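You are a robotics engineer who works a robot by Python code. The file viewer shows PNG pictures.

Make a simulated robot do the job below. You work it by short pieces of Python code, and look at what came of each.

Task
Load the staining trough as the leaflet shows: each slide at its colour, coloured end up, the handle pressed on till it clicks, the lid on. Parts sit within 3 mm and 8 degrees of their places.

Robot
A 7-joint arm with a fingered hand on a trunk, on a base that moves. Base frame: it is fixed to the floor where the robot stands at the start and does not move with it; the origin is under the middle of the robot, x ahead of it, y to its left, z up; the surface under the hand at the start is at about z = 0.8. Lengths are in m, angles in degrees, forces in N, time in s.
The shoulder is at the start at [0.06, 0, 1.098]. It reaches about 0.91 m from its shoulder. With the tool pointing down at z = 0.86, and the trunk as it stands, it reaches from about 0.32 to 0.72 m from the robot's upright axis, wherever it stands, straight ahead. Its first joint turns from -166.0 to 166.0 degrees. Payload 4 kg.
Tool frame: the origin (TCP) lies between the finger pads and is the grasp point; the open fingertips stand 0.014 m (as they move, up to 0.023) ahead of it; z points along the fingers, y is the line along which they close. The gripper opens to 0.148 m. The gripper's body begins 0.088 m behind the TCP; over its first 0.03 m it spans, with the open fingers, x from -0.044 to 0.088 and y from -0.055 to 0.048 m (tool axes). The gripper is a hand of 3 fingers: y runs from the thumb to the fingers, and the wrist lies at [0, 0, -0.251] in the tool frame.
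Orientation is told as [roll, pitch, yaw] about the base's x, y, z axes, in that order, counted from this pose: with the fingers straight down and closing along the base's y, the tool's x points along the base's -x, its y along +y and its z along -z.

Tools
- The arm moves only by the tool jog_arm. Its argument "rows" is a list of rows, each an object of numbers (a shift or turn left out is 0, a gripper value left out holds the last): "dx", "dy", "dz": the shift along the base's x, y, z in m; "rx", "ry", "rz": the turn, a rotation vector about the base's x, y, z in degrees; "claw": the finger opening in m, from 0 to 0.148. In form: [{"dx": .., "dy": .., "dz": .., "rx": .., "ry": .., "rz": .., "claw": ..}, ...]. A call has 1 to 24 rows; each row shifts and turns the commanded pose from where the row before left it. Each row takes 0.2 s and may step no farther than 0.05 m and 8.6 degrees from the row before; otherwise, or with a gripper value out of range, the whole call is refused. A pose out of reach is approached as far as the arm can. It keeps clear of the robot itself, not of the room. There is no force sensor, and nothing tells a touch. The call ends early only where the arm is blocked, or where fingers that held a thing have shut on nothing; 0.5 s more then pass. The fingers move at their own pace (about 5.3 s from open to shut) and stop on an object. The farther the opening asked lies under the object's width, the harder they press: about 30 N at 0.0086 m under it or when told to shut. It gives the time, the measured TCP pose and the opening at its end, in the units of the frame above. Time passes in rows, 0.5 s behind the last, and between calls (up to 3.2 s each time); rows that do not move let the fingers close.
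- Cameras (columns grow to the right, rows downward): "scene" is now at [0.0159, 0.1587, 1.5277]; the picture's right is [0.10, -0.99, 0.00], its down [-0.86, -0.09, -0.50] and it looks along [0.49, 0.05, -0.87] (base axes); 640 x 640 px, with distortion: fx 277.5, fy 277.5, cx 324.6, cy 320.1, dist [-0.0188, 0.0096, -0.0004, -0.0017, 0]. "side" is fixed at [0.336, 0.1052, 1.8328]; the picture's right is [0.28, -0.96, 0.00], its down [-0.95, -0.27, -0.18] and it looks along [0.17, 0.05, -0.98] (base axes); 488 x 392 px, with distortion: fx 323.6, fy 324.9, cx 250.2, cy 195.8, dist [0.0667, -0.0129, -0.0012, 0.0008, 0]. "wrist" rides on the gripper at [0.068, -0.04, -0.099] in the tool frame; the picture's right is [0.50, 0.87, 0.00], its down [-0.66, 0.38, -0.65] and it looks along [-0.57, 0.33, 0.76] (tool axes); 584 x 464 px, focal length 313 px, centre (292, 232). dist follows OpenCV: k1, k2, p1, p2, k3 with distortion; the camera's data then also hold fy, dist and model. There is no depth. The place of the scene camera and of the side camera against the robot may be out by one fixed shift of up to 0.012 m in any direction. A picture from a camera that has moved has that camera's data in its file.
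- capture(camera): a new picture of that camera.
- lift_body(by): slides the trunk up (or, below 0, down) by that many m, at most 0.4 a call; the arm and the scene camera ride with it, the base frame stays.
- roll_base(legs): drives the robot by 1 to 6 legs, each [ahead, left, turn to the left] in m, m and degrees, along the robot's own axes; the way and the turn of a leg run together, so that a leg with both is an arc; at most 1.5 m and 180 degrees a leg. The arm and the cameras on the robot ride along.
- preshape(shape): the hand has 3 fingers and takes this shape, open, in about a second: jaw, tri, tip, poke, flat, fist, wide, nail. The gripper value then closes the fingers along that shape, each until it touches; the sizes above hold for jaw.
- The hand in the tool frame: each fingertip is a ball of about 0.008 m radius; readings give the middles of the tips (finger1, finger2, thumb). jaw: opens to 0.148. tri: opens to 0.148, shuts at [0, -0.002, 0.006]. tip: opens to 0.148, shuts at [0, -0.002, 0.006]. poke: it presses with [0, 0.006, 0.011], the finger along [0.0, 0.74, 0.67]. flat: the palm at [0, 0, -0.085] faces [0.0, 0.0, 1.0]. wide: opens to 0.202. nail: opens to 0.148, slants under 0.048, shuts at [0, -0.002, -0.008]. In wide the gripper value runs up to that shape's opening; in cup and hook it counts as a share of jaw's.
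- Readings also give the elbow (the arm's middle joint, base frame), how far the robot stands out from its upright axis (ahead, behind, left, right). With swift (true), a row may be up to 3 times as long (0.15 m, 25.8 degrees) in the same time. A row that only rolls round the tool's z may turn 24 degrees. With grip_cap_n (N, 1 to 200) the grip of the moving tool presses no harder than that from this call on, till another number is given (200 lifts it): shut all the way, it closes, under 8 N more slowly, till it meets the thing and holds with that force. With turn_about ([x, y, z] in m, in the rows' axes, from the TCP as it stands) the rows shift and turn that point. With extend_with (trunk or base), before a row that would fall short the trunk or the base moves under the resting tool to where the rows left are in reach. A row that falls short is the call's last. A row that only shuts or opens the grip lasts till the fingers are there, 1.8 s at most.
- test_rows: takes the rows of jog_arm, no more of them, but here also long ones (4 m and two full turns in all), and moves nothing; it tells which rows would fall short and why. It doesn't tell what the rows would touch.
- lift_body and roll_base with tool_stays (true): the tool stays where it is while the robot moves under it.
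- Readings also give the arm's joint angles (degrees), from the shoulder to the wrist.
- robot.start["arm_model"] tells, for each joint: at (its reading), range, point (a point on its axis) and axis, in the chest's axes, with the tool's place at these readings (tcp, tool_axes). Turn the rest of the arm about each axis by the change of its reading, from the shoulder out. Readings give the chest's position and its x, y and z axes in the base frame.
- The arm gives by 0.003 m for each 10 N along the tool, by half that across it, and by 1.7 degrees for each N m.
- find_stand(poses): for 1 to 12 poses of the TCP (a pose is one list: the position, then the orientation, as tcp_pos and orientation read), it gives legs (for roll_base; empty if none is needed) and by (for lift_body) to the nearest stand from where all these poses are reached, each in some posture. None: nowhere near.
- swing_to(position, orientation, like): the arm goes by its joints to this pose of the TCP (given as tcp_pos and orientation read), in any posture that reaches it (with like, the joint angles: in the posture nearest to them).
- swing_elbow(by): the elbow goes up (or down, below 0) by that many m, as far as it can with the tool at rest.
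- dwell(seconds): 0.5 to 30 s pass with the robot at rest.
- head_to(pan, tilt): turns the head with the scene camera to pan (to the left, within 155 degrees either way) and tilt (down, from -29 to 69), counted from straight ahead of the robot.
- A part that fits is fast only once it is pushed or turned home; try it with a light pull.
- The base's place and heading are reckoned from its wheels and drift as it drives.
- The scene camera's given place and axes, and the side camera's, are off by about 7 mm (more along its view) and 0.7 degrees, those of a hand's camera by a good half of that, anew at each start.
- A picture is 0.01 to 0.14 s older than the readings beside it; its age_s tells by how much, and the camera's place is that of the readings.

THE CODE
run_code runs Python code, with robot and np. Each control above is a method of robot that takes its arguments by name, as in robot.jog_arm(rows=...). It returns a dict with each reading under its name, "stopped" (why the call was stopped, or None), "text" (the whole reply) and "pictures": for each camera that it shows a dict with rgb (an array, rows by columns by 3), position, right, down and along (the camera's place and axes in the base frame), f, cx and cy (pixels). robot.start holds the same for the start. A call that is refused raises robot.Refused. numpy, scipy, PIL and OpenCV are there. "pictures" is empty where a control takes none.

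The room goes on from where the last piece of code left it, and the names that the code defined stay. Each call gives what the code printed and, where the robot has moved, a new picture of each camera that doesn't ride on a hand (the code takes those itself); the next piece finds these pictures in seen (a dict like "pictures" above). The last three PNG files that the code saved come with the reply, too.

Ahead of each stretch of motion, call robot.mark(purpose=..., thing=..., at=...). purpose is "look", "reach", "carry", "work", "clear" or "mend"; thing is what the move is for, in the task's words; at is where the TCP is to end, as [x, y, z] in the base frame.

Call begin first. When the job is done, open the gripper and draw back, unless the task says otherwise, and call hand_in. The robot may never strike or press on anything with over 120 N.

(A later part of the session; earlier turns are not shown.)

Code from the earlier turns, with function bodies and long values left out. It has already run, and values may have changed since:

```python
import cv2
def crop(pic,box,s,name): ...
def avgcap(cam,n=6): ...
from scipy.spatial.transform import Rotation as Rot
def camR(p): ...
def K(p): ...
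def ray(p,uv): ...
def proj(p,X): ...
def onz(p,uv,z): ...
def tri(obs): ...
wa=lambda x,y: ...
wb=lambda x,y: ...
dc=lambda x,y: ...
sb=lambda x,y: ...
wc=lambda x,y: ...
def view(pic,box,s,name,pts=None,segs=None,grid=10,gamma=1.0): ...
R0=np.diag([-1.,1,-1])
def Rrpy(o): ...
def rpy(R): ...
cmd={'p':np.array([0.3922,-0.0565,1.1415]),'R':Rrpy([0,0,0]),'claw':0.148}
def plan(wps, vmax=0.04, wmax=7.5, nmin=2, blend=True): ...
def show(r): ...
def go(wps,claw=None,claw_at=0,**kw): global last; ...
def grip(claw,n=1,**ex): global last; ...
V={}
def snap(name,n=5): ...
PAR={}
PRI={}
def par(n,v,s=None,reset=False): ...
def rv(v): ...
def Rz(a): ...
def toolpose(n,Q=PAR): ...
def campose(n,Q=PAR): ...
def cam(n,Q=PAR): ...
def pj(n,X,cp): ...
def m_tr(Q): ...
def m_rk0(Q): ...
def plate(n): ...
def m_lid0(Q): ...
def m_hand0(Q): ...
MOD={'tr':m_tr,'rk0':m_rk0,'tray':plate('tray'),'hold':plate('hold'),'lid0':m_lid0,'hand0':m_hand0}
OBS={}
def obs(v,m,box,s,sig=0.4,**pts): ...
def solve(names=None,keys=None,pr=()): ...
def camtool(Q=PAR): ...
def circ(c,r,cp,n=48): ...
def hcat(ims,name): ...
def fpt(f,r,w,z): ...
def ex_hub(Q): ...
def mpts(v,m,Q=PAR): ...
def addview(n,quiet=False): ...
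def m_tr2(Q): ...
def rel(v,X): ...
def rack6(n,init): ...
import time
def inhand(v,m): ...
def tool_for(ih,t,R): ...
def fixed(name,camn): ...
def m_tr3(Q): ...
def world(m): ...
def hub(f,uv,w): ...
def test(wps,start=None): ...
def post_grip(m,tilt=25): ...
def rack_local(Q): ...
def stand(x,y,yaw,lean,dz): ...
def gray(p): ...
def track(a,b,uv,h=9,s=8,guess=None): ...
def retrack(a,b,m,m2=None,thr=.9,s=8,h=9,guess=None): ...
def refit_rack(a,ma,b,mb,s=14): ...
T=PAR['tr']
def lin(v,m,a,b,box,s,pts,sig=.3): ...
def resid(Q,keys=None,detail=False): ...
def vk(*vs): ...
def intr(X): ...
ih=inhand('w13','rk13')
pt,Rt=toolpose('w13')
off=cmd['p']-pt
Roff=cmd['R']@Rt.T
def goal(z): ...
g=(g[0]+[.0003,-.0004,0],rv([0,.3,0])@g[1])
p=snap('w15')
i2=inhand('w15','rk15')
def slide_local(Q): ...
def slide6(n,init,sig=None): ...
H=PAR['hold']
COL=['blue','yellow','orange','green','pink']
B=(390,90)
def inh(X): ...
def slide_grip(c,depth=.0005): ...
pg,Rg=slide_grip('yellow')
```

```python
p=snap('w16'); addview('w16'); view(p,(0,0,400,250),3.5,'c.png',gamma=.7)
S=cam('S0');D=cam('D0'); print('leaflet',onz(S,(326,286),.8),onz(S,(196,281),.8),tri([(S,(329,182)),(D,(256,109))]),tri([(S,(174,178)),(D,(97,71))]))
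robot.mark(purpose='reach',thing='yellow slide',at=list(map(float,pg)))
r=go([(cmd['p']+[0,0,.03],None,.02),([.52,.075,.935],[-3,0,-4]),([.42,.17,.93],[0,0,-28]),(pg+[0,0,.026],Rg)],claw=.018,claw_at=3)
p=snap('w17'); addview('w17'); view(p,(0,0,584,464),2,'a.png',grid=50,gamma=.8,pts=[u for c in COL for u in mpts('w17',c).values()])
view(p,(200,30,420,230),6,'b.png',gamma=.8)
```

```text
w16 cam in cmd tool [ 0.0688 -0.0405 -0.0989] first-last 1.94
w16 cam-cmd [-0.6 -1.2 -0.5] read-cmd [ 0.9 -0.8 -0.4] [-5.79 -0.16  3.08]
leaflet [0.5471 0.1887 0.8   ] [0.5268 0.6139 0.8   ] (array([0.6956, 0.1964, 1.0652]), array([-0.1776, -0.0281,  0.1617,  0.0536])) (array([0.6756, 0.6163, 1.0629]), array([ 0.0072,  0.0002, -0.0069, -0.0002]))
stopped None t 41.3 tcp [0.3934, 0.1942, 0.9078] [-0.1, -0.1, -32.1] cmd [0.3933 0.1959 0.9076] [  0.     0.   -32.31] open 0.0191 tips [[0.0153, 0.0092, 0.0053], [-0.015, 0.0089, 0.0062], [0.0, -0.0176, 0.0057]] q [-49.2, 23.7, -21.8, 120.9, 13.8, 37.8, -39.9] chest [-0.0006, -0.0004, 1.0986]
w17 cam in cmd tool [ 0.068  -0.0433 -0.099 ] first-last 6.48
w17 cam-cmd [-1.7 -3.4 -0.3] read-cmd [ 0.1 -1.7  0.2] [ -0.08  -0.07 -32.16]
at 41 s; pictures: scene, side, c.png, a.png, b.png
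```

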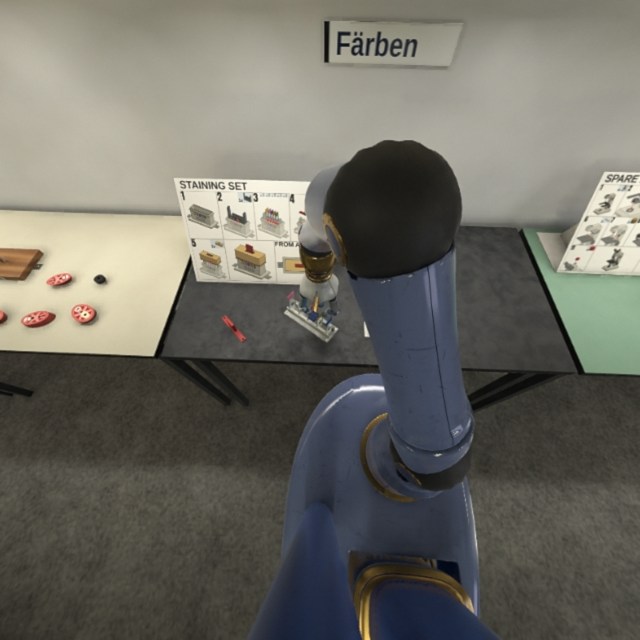

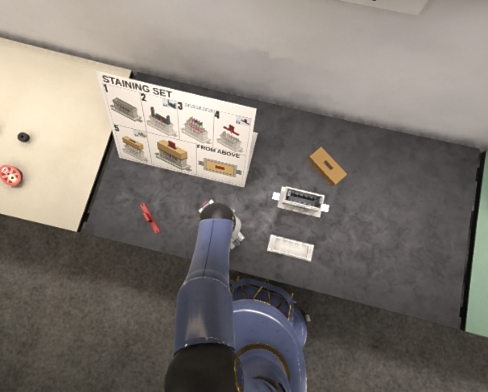

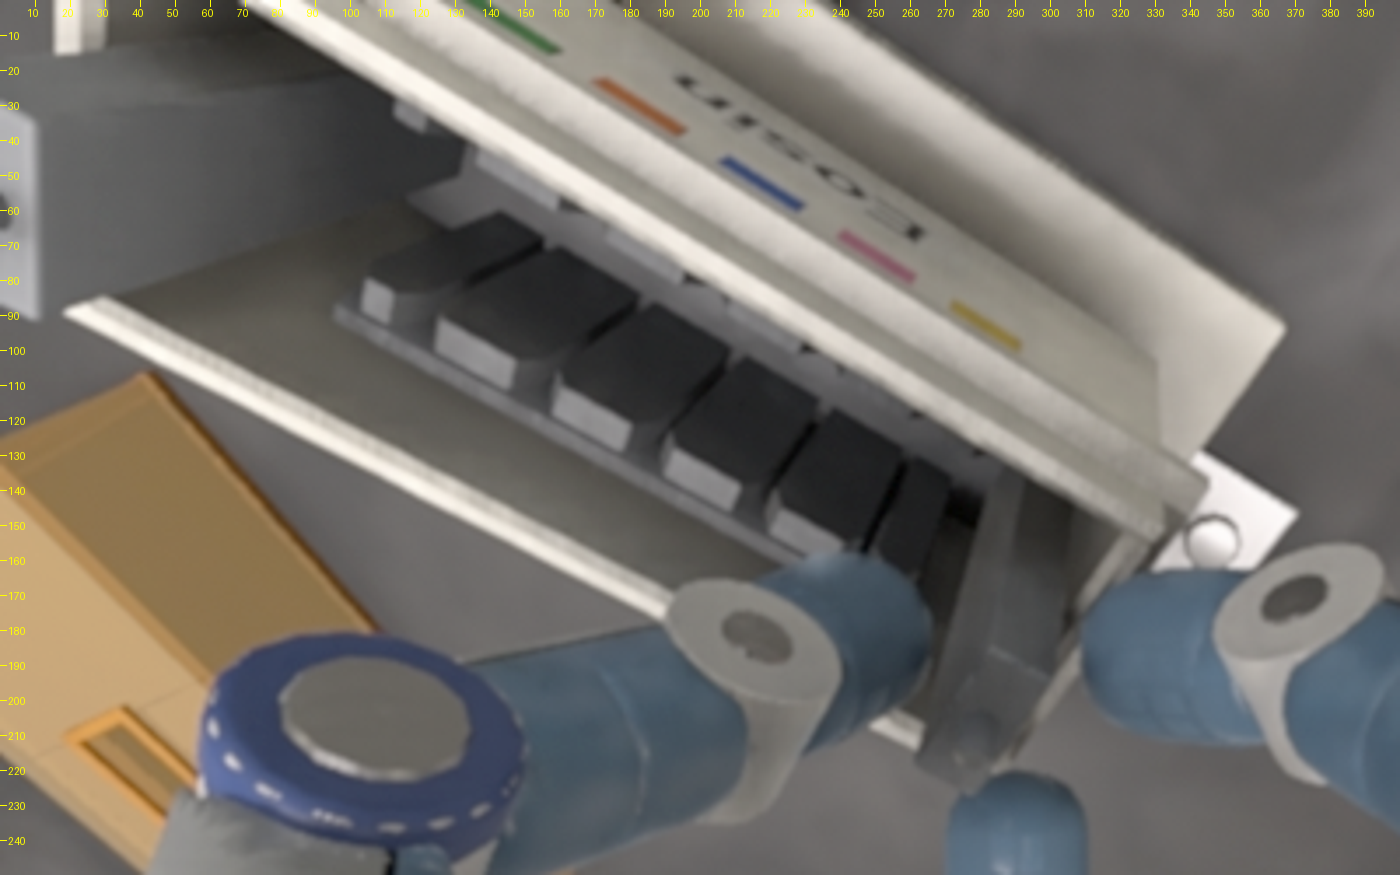

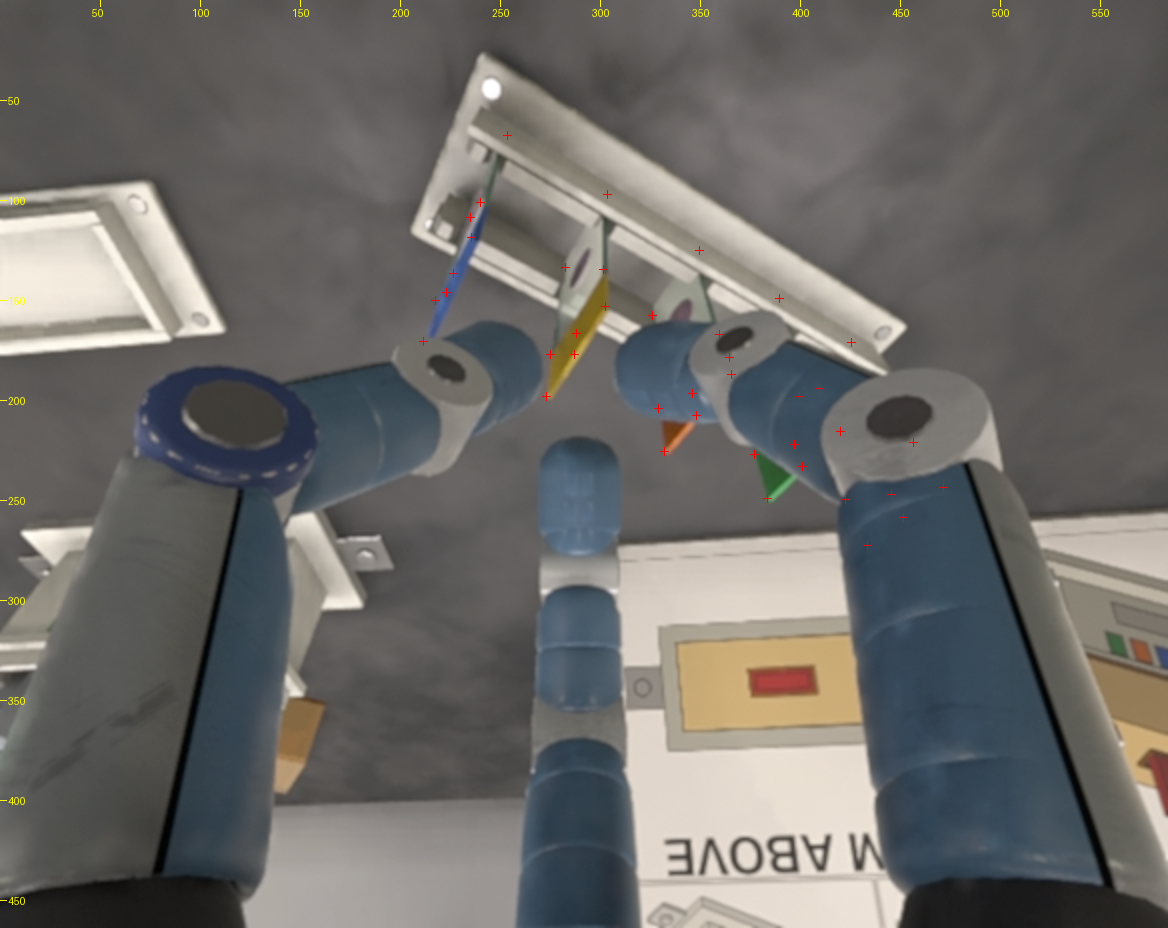

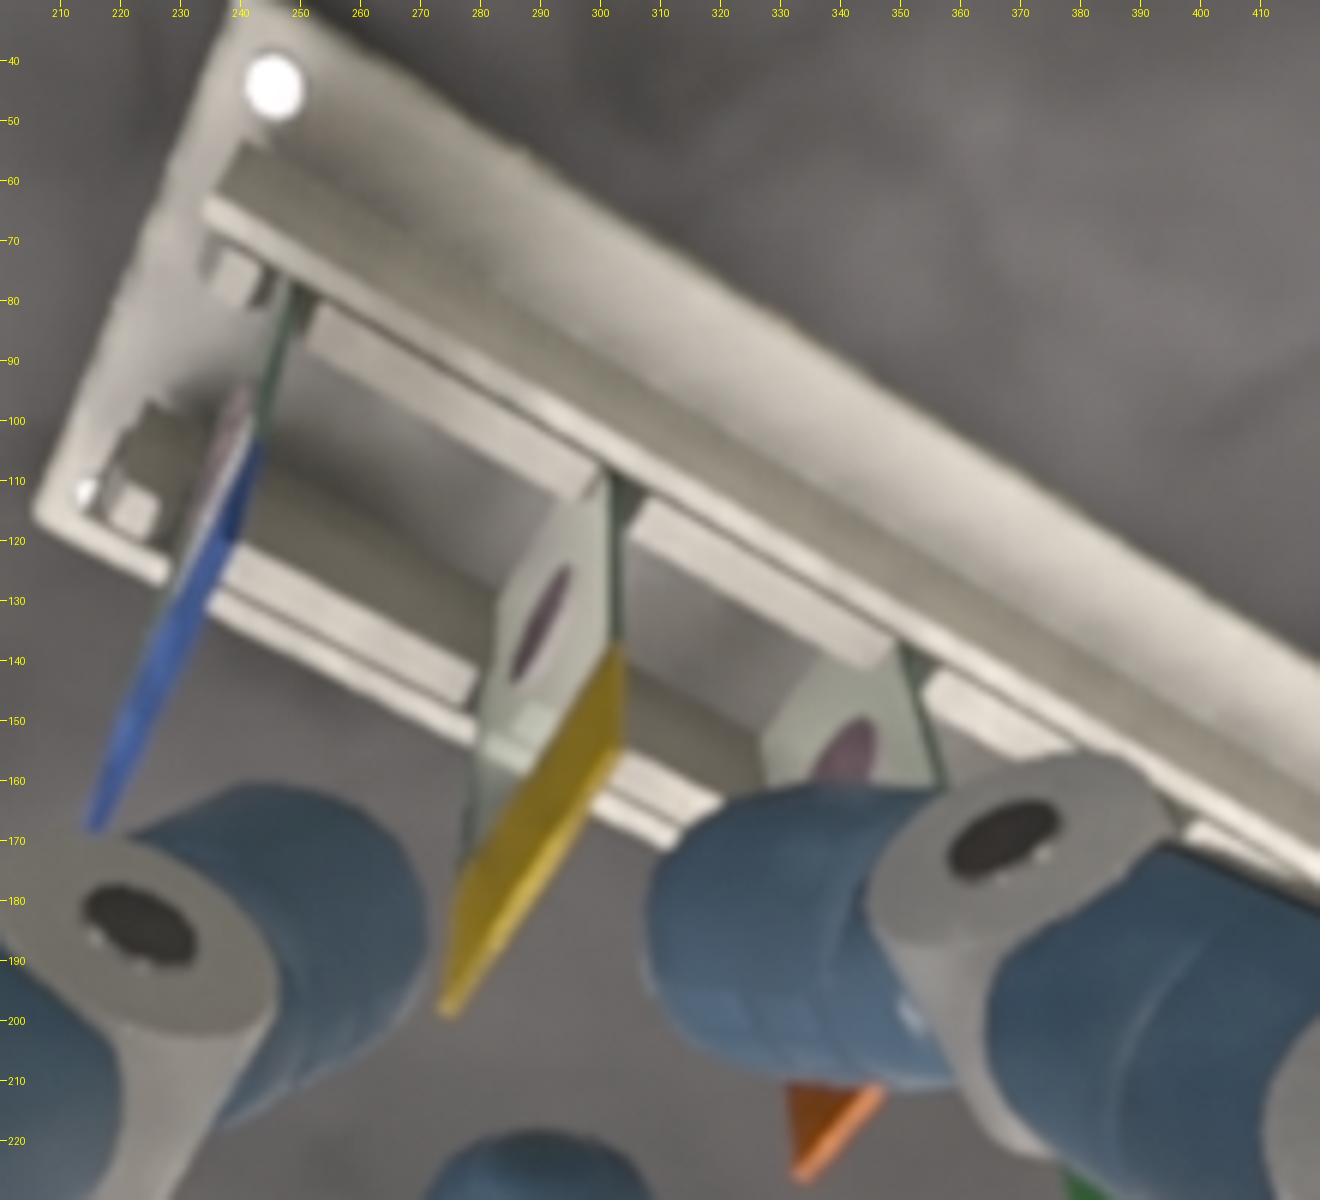

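```python
B=(200,30)
obs('w17','yellow',B,6,.35,tn=(617,750),tf=(444,1019),cn=(612,640),cf=(460,886,1))
obs('w17','blue',B,6,.35,tn=(231,540),tf=(91,834))
obs('w17','orange',B,6,.4,tf=(800,1184)); obs('w17','green',(0,0),2,.6,tf=(769,501))
obs('w17','hold',B,6,.35,snr=(274,87)); obs('w17','hold',(0,0),2,.6,nr=(483,52),nl=(908,327),snl=(883,332))
obs('w17','tray',(0,0),2,.6,snl=(137,204),sfl=(199,320),nl=(152,181),fl=(226,331))
obs('w17','tr',(0,0),2,.6,sl=(365,556),bfl=(364,607),bnr=(21,530))
rack6('rk',[T[0],T[1],.888,0,0,3]); PRI['rk']=(PAR['rk'].copy(),np.array([.001,.001,.003,.05,.05,1]))
obs('w16','rk',(0,0),3.5,.4,tf0=(476,351),tf1=(593,417),tf2=(701,477),wifr=(337,299),wofr=(334,316),pinr_=(38,121),pifr=(40,321),pinl_=(994,647),ponl=(1052,680),pofl=(969,796),pifl=(913,765))
obs('w16','tr',(0,0),3.5,.4,bnl=(1288,328),sl=(1212,543),lnl=(1211,483),onl=(1164,530,.8))
lin('w16','tr','ofr','ofl',(0,0),3.5,[(66,315),(350,459),(660,617),(915,749)],.5)
for k in [k for k in OBS if k[0] in('w12b','w12c','w12d','w14','w15')]: OBS.pop(k)
for n in ['rk12b','rk12c','rk12d','rk14','rk15']: PAR.pop(n); MOD.pop(n)
for n in V:
    if 'tool' in V[n]: PRI[n]=(np.zeros(6),np.array([.0009]*3+[.1]*3))
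t0=time.time(); solve(pr=['mount','tr','tr_rim','rk','hold','w17','sl_d','rk_teeth','rk_wall','rk_post','rk_floor','rk_h']+COL); print(time.time()-t0); _=resid(PAR,vk('w16','w17'),True)
T=PAR['tr'];H=PAR['hold']
print(rel('w17',PAR['yellow'][:3]),toolpose('w17')[0]-cmd['p'])
```

```text
mount [-0.0024  0.0028  0.0025 -0.4039 -0.011   0.1287] +- [0.0005 0.0003 0.0006 0.0645 0.0679 0.0684]
tr [0.5528 0.0006 3.0074] +- [0.0005 0.0003 0.0912]
tr_rim [0.0212 0.0564 0.0177 0.0531 0.8707] +- [0.0001 0.0001 0.0001 0.0002 0.0006]
rk_post [0.0089 0.0443 0.0517] +- [0.     0.0001 0.0002]
rk_wall [ 0.0146  0.0169  0.0391 -0.0386] +- [0.0001 0.0001 0.0001 0.0002]
rk_teeth [ 0.0117  0.015  -0.0388] +- [0.     0.     0.0002]
hold [  0.4111   0.2235 -32.1391] +- [0.0006 0.0006 0.1378]
rk_floor [ 0.0167  0.052  -0.0778] +- [0.0001 0.0002 0.0003]
rk_h [-0.0802] +- [0.0003]
sl_d [0.0132 0.0186 0.076 ] +- [0.0001 0.0004 0.001 ]
blue [  0.3757   0.1678   0.8818   0.3388   0.7887 -32.1855] +- [0.0006 0.0005 0.0007 1.1326 0.6401 0.435 ]
yellow [  0.3918   0.193    0.8827   2.5793  -0.1549 -31.8292] +- [0.0006 0.0005 0.0007 0.6541 0.4951 0.4345]
orange [  0.41     0.222    0.8829   2.3595   0.1352 -32.2485] +- [0.0007 0.0006 0.0007 1.4826 0.6427 0.8649]
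green [  0.4275   0.2507   0.8831   3.4772  -0.1213 -32.2328] +- [0.0007 0.0007 0.0008 1.8382 0.6367 0.9003]
pink [  0.4483   0.2833   0.8824   0.267   -0.1076 -32.134 ] +- [0.0007 0.0011 0.001  1.7195 0.6355 0.9164]
w17 [-0.0006 -0.0007  0.0002 -0.1388  0.0192  0.0833] +- [0.0004 0.0005 0.0005 0.1005 0.0847 0.0686]
rk [ 0.5533  0.0002  0.8897 -0.0216  0.0197  2.8154] +- [0.0005 0.0004 0.0007 0.0498 0.0498 0.1445]
cost 456.4 1288
10.451067686080933
w17 yellow rms 0.49 mean [-0.14  0.2 ] worst cf [-0.69  1.07]
w17 blue rms 0.53 mean [0.   0.22] worst tf [-0.2   0.91]
w17 orange rms 0.15 mean [ 0.   -0.21] worst tf [ 0.   -0.21]
w17 green rms 0.14 mean [ 0.11 -0.17] worst tf [ 0.11 -0.17]
w17 hold rms 0.48 mean [-0.3   0.21] worst snl [-0.2   0.93]
w17 tray rms 0.73 mean [-0.22  0.04] worst nl [-1.9   0.13]
w17 tr rms 0.54 mean [ 0.35 -0.02] worst sl [ 1.13 -0.18]
w16 rk rms 0.37 mean [-0.01  0.03] worst pinl_ [-1.1  -0.14]
w16 tr rms 0.44 mean [-0.07 -0.11] worst lnl [0.49 0.74]
w16 tr ofr ofl -0.08 0.2
[ 0.0001 -0.0009  0.0251] [-0.001  -0.002   0.0002]
at 41 s; pictures: none, as the robot has not moved
```

```python
Rg=Rrpy([0,0,H[2]]); pg=cmd['p']+Rg@[.0001,.0018,.0261]
robot.mark(purpose='reach',thing='yellow slide',at=list(map(float,pg)))
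r=go([(pg+[0,0,.012],Rg,.014),(pg,Rg,.012)])
r=grip(0.0,grip_cap_n=6)
p=snap('w18'); addview('w18'); view(p,(200,50,420,270),6,'b.png',gamma=.8,pts=list(mpts('w18','yellow').values()))
```

```text
stopped None t 42.5 tcp [0.3943, 0.197, 0.8812] [-0.1, -0.1, -32.0] cmd [0.3942 0.1974 0.8815] [  0.     0.   -32.14] open 0.0191 tips [[0.0153, 0.0092, 0.0053], [-0.015, 0.0089, 0.0062], [0.0, -0.0176, 0.0057]] q [-47.3, 27.5, -19.7, 121.0, 15.9, 34.0, -41.6] chest [-0.0007, -0.0005, 1.0986]
stopped None t 44.0 tcp [0.3943, 0.1972, 0.8812] [-0.1, -0.1, -32.0] cmd [0.3942 0.1974 0.8815] [  0.     0.   -32.14] open 0.0006 tips [[0.0064, 0.0061, 0.0055], [-0.0062, 0.0051, 0.0056], [0.0002, -0.0076, 0.0057]] q [-47.4, 27.5, -19.7, 121.0, 15.9, 34.0, -41.6] chest [-0.0006, -0.0004, 1.0986]
w18 cam in cmd tool [ 0.068  -0.0413 -0.0994] first-last 3.84
w18 cam-cmd [-0.6 -1.8  0. ] read-cmd [ 0.1 -0.2 -0.3] [ -0.08  -0.05 -32.05]
at 44 s; pictures: scene, side, b.png
```

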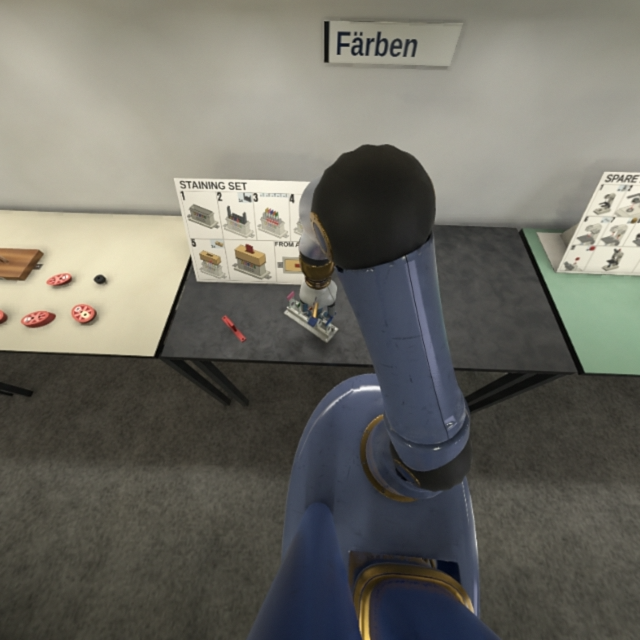

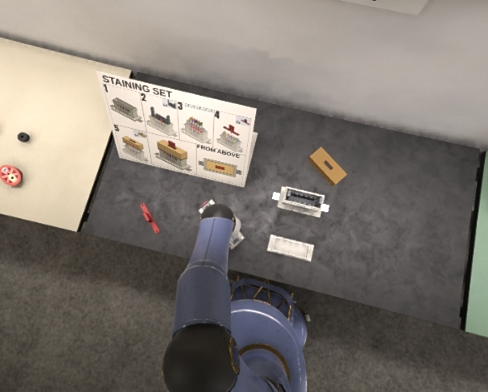

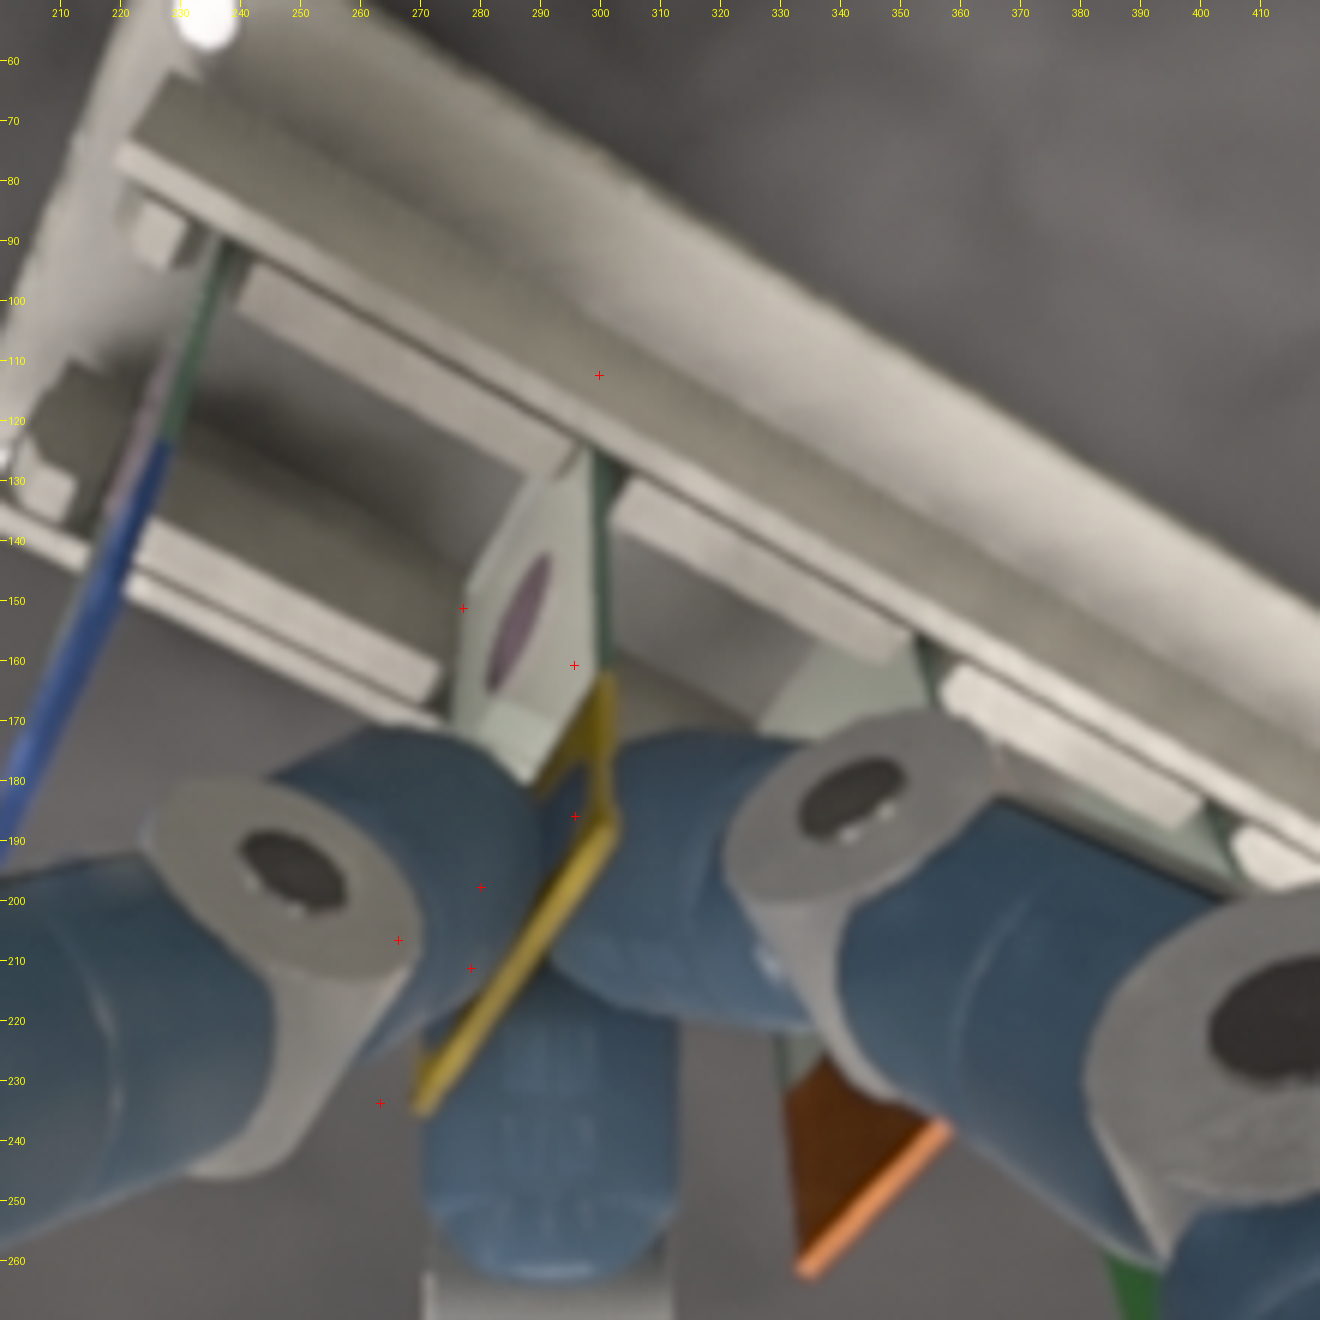

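```python
def slot(i,z): t=PAR['rk']; return np.array([t[0],t[1],z])+Rz(t[5])@[0,(i-2)*PAR['rk_teeth'][1],0]
SL={'green':0,'orange':1,'blue':2,'pink':3,'yellow':4}
robot.mark(purpose='carry',thing='yellow slide',at=list(map(float,slot(4,.888))))
r=go([(cmd['p']+[0,0,.03],None,.012),(cmd['p']+[0,0,.06],None,.025)])
p=snap('w19'); addview('w19'); view(p,(230,90,350,250),8,'b.png',gamma=.8)
```

```text
stopped None t 45.5 tcp [0.392, 0.1976, 0.9398] [0.0, -0.1, -32.0] cmd [0.3942 0.1974 0.9415] [  0.     0.   -32.14] open 0.0009 tips [[0.007, 0.0046, 0.0049], [-0.0064, 0.0033, 0.0053], [0.0002, -0.0076, 0.0057]] q [-51.8, 20.0, -24.4, 119.1, 11.7, 43.3, -37.9] chest [-0.0005, -0.0003, 1.0988]
w19 cam in cmd tool [ 0.0685 -0.0415 -0.0998] first-last 7.39
w19 cam-cmd [-1.3 -1.9  0.3] read-cmd [-2.2  0.2 -1.7] [ -0.07  -0.04 -32.07]
at 45 s; pictures: scene, side, b.png
```

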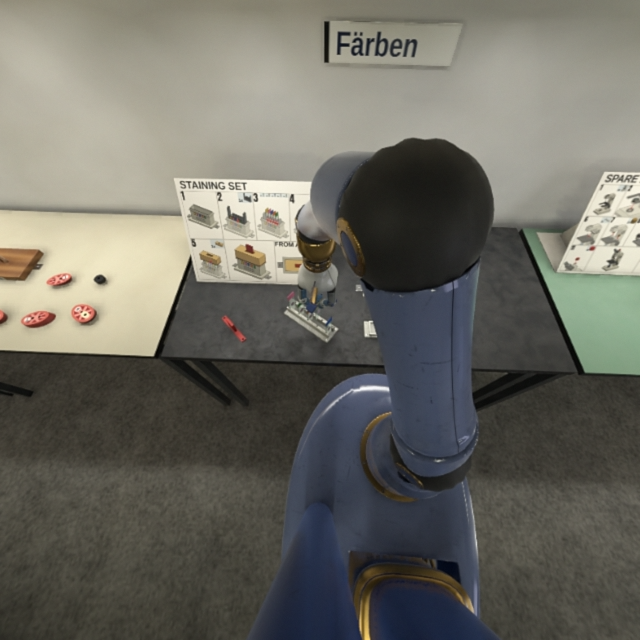

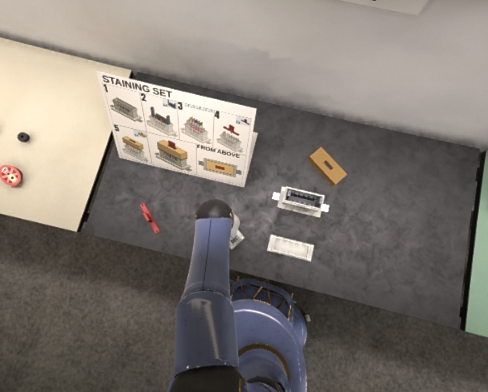

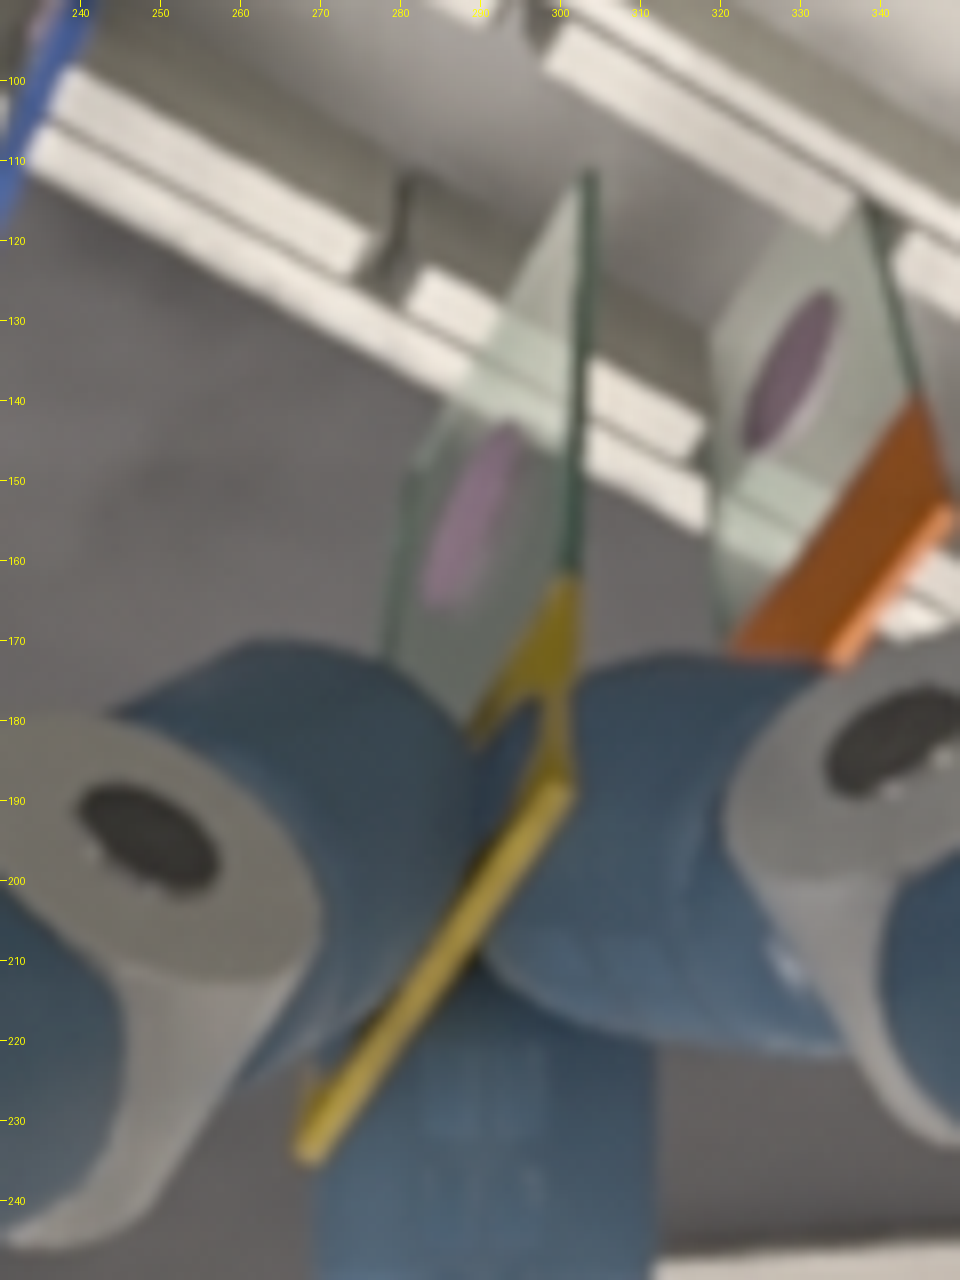

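```python
def slide_local(Q):
    w,L,Hh=Q['sl_d']; return dict(tn=[-w,0,0],tf=[w,0,0],t=[0,0,0],cn=[-w,-.0003,-L],cf=[w,-.0007,-L],bn=[-w+.0003,0,-Hh],bf=[w-.0003,0,-Hh],c=[0,0,-L/2],b=[0,0,-Hh])
def held(n,v,init=[0,-.0015,-.0013,0,0,0],sig=[.001,.002,.0005,4,.5,3]):
    par(n,init,sig,reset=True)
    def f(Q): t=Q[n]; pt,Rt=toolpose(v,Q); return slide_local(Q),pt+Rt@t[:3],Rt@R0@Rz(t[5])@rv([t[3],t[4],0])
    MOD[n]=f
held('h19','w19'); obs('w19','h19',(230,90),8,.35,tn=(560,787),tf=(305,1158),cn=(567,575),bn=(590,170),bf=(411,470,.7))
solve(names=['h19'],keys=[('w19','h19')],pr='all'); _=resid(PAR,[('w19','h19')],True)
ih=inhand('w19','h19'); print(ih[0]+ih[1]@[0,0,-.076])
pg,Rg=tool_for(ih,slot(4,.8765+.076),Rz(PAR['rk'][5])); print(pg,rpy(Rg))
```

```text
h19 [ 0.0001 -0.0027 -0.0013  2.4316  1.263   0.9277] +- [0.0003 0.0002 0.0004 0.1656 0.1784 0.3731]
cost 4.5 16
w19 h19 rms 0.25 mean [0.03 0.08] worst bf [0.22 0.45]
[0.0019 0.0005 0.0746]
[0.5519 0.0329 0.9511] [-2.4113 -1.3018  1.9151]
at 45 s; pictures: none, as the robot has not moved
```

```python
OFF=np.array([.0003,.0005,.001])
r=go([([.40,.193,.975],None),([.45,.12,.982],[-1,-.5,-17]),([.52,.042,.975],Rg),(pg+OFF,Rg,.025)],vmax=.035)
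p=snap('w20'); addview('w20'); held('h20','w20',init=list(PAR['h19']))
view(p,(90,20,370,250),5,'a.png',gamma=.7); view(p,(235,85,345,185),11,'b.png',gamma=.7,pts=list(mpts('w20','h20').values()))
```

```text
stopped None t 48.0 tcp [0.5503, 0.0329, 0.9516] [-2.3, -1.1, 1.9] cmd [0.5522 0.0334 0.9521] [-2.41 -1.3   1.92] open 0.0009 tips [[0.0066, 0.0046, 0.0061], [-0.0073, 0.0042, 0.0061], [0.0002, -0.0076, 0.0057]] q [-21.2, 32.8, -22.1, 95.6, 12.0, 53.0, -96.7] chest [-0.0008, -0.0005, 1.0989]
w20 cam in cmd tool [ 0.0704 -0.0417 -0.1003] first-last 2.68
w20 cam-cmd [-2.4 -1.9  0.9] read-cmd [-1.9 -0.5 -0.5] [-2.32 -1.17  1.95]
at 48 s; pictures: scene, side, a.png, b.png
```

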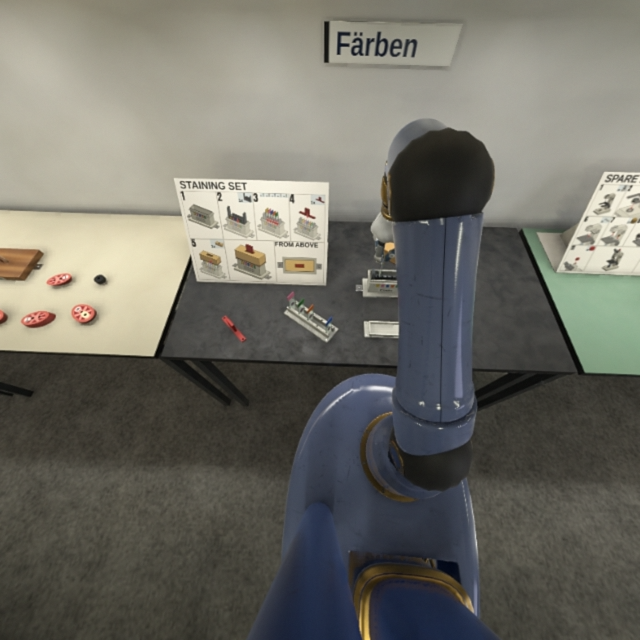

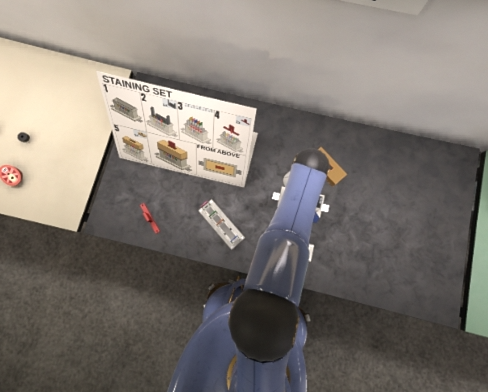

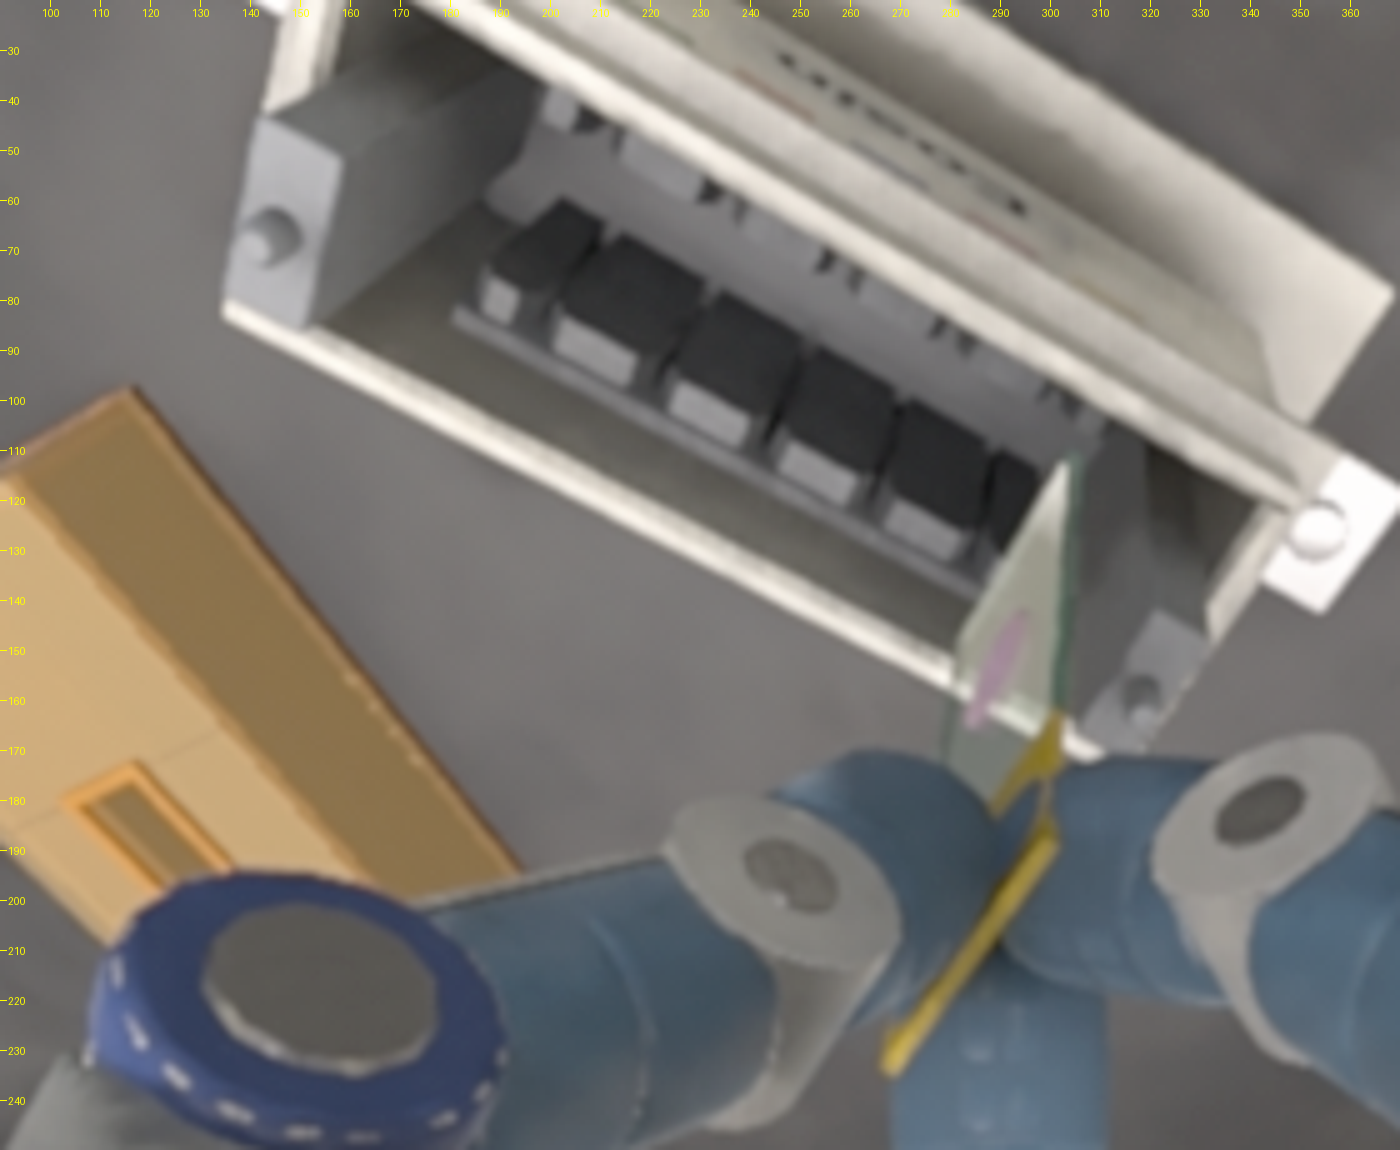

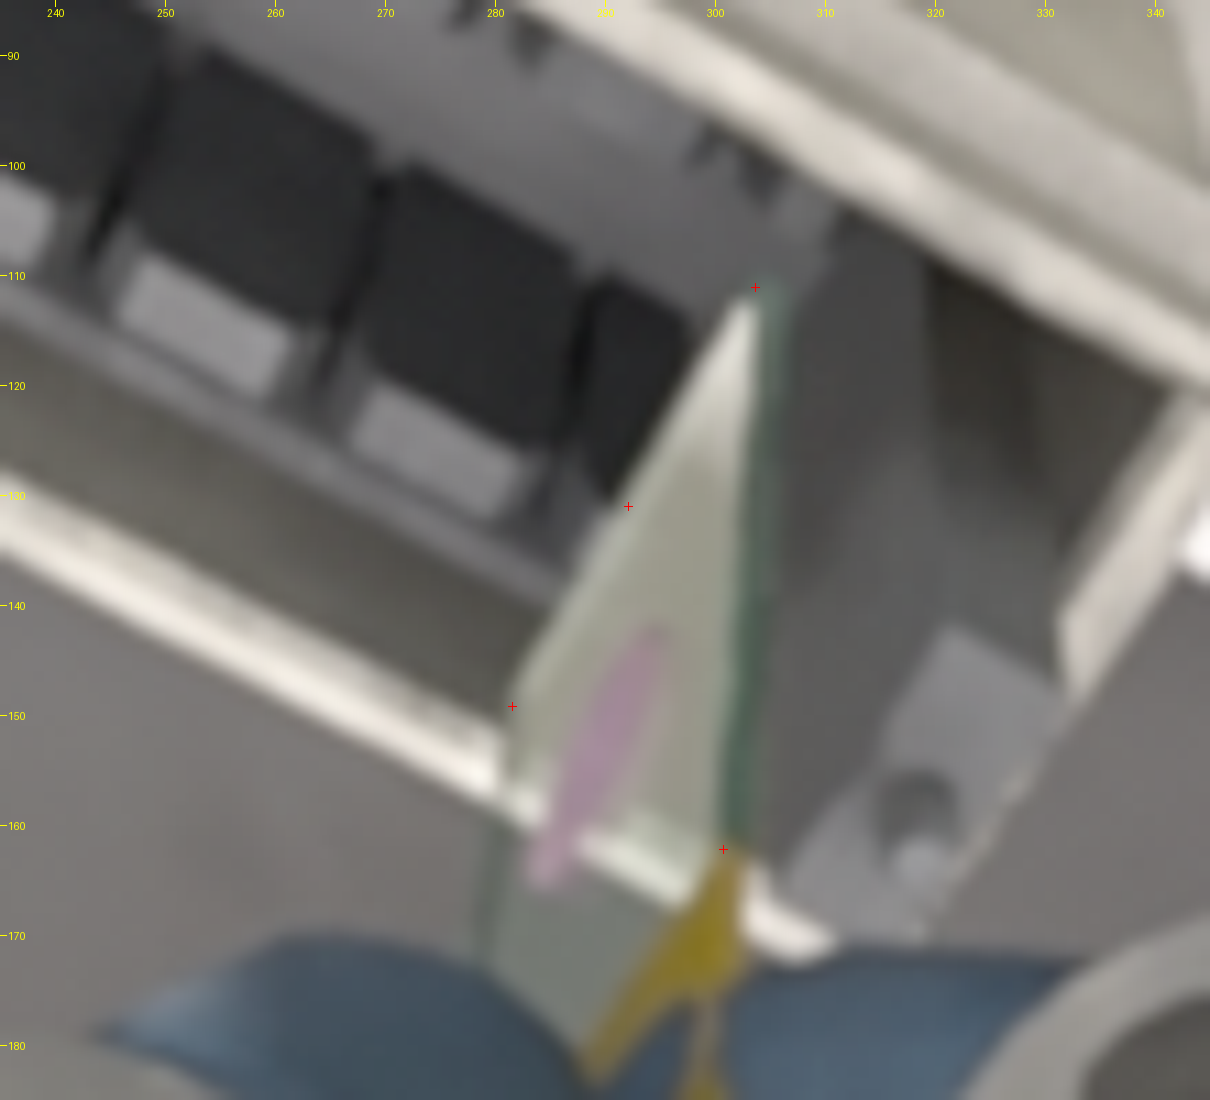

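```python
B=(90,20)
obs('w20','rk',B,5,.35,ponr=(260,114),pinr_=(344,158),pifr=(306,331),PINr=(256,249),tf0=(596,351),tf1=(709,414),wifr=(457,302,.6))
obs('w20','rk',(235,85),11,.3,tf2=(203,326),tf3=(436,451),pinl_=(949,620),ponl=(1068,688,.6),PINl=(918,861),pifl=(778,880,.6))
obs('w20','tr',B,5,.4,bnl=(1397,290),sl=(1320,530),ofr=(221,318)); obs('w20','tr',(235,85),11,.4,ofl=(800,968,1))
lin('w20','tr','ofr','ofl',B,5,[(400,413),(700,567),(930,681)],.5)
OBS[('w20','tr')].pop('ofl')
obs('w20','h20',(235,85),11,.35,bn=(772,283),bf=(514,690,.7),cn=(731,846)); obs('w20','h20',B,5,.35,tn=(1049,840),tf=(889,1074))
def slotrel(v,h,i):
    d,t,R=MOD[h](PAR); Rr=Rz(PAR['rk'][5]); s=slot(i,0)
    print('bottom',(Rr.T@(t+R@d['b']-s)*1e3).round(1),'top',(Rr.T@(t-s)*1e3).round(1),'rot',Rot.from_matrix(Rr.T@R).as_rotvec(degrees=True).round(2),'tool-cmd',((toolpose(v)[0]-cmd['p'])*1e3).round(1))
PRI['w20']=(np.zeros(6),np.array([.0009]*3+[.1]*3))
solve(names=['w20','h20','rk','w16'],keys=vk('w20','w16'),pr='all'); _=resid(PAR,vk('w20'),True); slotrel('w20','h20',4)
def Hplane(a,b,z):
    oa,Ra=campose(a);ob,Rb=campose(b); Ka=K(V[a])
    Pa=Ka@Ra.T@np.array([[1,0,-oa[0]],[0,1,-oa[1]],[0,0,z-oa[2]]]); Pb=Ka@Rb.T@np.array([[1,0,-ob[0]],[0,1,-ob[1]],[0,0,z-ob[2]]]); return Pb@np.linalg.inv(Pa)
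def auto(a,b,models,h=7,s=7,thr=.9,skip=()):
    A=gray(V[a]);Bm=gray(V[b]); Z=4
    for m in models:
        Wp=world(m); o={}
        for k,u in OBS[(a,m)].items():
            if k in skip: continue
            Hm=Hplane(a,b,Wp[k][2]); g=Hm@[u[0],u[1],1]; g=g[:2]/g[2]
            if not(h<g[0]<584-h and h<g[1]<464-h): continue
            def grid(r): x=np.arange(-r*Z,r*Z+1)/Z; return np.stack(np.meshgrid(g[0]+x,g[1]+x),-1)
            G=grid(h); Ga=np.concatenate([G,np.ones(G.shape[:2]+(1,))],-1)@np.linalg.inv(Hm).T; Ga=Ga[...,:2]/Ga[...,2:]
            Tm=cv2.remap(A,(Ga-.5).astype(np.float32),None,cv2.INTER_CUBIC,borderMode=cv2.BORDER_REPLICATE); Sm=cv2.remap(Bm,(grid(h+s)-.5).astype(np.float32),None,cv2.INTER_CUBIC,borderMode=cv2.BORDER_REPLICATE)
            mm=cv2.matchTemplate(Sm,Tm,cv2.TM_CCOEFF_NORMED); j,i=np.unravel_index(mm.argmax(),mm.shape)
            if mm.max()>thr and 0<i<2*s*Z and 0<j<2*s*Z: o[k]=(g[0]+i/Z-s,g[1]+j/Z-s,max(u[2],.35))
        if o: OBS[(b,m)]=o
        else: OBS.pop((b,m),None)
def localize(a,b,models,**kw):
    PRI[b]=(np.zeros(6),np.array([.001]*3+[.1]*3))
    for s in (7,2):
        auto(a,b,models,s=s,**kw); ks=[(b,m) for m in models if (b,m) in OBS]; solve(names=[b],keys=ks)
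    print(b,PAR[b],[list(OBS[k]) for k in ks]); resid(PAR,ks,True)
```

```text
w20 [-0.0006 -0.0002  0.0004 -0.0019  0.1193 -0.0089] +- [0.0002 0.0002 0.0004 0.0811 0.092  0.0756]
h20 [ 0.0003 -0.0029 -0.0016  2.8502  1.6913  0.7349] +- [0.0002 0.0002 0.0004 0.1739 0.1702 0.3925]
rk [ 0.5539  0.0008  0.8883 -0.0328  0.0093  3.0624] +- [0.0002 0.0002 0.0003 0.05   0.047  0.0922]
w16 [ 0.001   0.0004 -0.0004 -0.0445 -0.0591  0.1981] +- [0.0002 0.0002 0.0003 0.0776 0.0817 0.0865]
cost 49.4 103
w20 rk rms 0.54 mean [-0.1   0.21] worst pifl [-1.12  1.9 ]
w20 tr rms 0.85 mean [ 0.37 -0.02] worst ofr [1.73 0.59]
w20 h20 rms 0.44 mean [0.15 0.13] worst bf [0.95 0.87]
w20 tr ofr ofl 0.48 0.38
bottom [ -3.   -0.3 878.3] top [ -2.1  -1.  954.3] rot [ 0.52  0.67 -0.42] tool-cmd [-1.7 -0.8  0.5]
at 48 s; pictures: none, as the robot has not moved
```

```python
OBS[('w20','rk')].pop('pifl')
def aim(v,h,i,zb,k=1.0):
    ih=inhand(v,h); pt,Rt=toolpose(v); pk,Rk=V[v]['cmd']; a,b=tool_for(ih,slot(i,zb+.076),Rz(PAR['rk'][5])); return a+(pk-pt)*k+(1-k)*OFF,Rk@Rt.T@b
g=aim('w20','h20',4,.8545,k=.7); print(g[0],rpy(g[1]))
r=go([g+(.012,)])
p=snap('w21'); addview('w21'); localize('w20','w21',['rk','tr']); held('h21','w21',init=list(PAR['h20']))
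def slotsegs(v,i):
    Rr=Rz(PAR['rk'][5]); z=PAR['rk'][2]+PAR['rk_teeth'][2]; c=slot(i,z); u=pj(v,[c+Rr@[a*.0146,b*.0027,0] for a,b in [(-1,-1),(1,-1),(1,1),(-1,1)]],campose(v)); return [(u[j],u[(j+1)%4]) for j in range(4)]
view(p,(90,20,370,250),5,'a.png',gamma=.7,pts=list(mpts('w21','rk').values())); view(p,(245,90,335,245),8,'b.png',gamma=.7,pts=list(mpts('w21','h21').values()),segs=slotsegs('w21',4)); slotrel('w21','h21',4)
```

```text
[0.5538 0.0344 0.9287] [-2.9197 -1.981   2.3451]
stopped None t 49.1 tcp [0.5524, 0.0329, 0.9277] [-2.6, -2.0, 2.5] cmd [0.5538 0.0344 0.9287] [-2.92 -1.98  2.35] open 0.0008 tips [[0.0066, 0.0046, 0.0061], [-0.0073, 0.0042, 0.0061], [0.0002, -0.0076, 0.0057]] q [-20.9, 34.8, -21.2, 97.4, 12.3, 48.2, -97.0] chest [-0.0006, -0.0005, 1.0989]
w21 cam in cmd tool [ 0.0698 -0.0422 -0.0978] first-last 0.86
w21 cam-cmd [-1.1 -2.5 -1.2] read-cmd [-1.4 -1.5 -1. ] [-2.78 -2.03  2.44]
cost 75.9 30
cost 31.1 26
w21 [-0.0003  0.0004 -0.0002  0.0073  0.1106  0.0523] [['pinr_', 'pifr', 'PINr', 'tf0', 'tf1', 'wifr', 'tf2', 'tf3', 'pinl_'], ['bnl']]
w21 rk rms 0.94 mean [-0.11  0.28] worst pifr [-2.31  2.92]
w21 tr rms 0.25 mean [-0.13 -0.32] worst bnl [-0.13 -0.32]
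bottom [  0.6   0.2 853.6] top [  0.4   0.1 929.6] rot [ 0.06 -0.2   0.12] tool-cmd [-0.9 -0.6 -0.8]
at 49 s; pictures: scene, side, a.png, b.png
```

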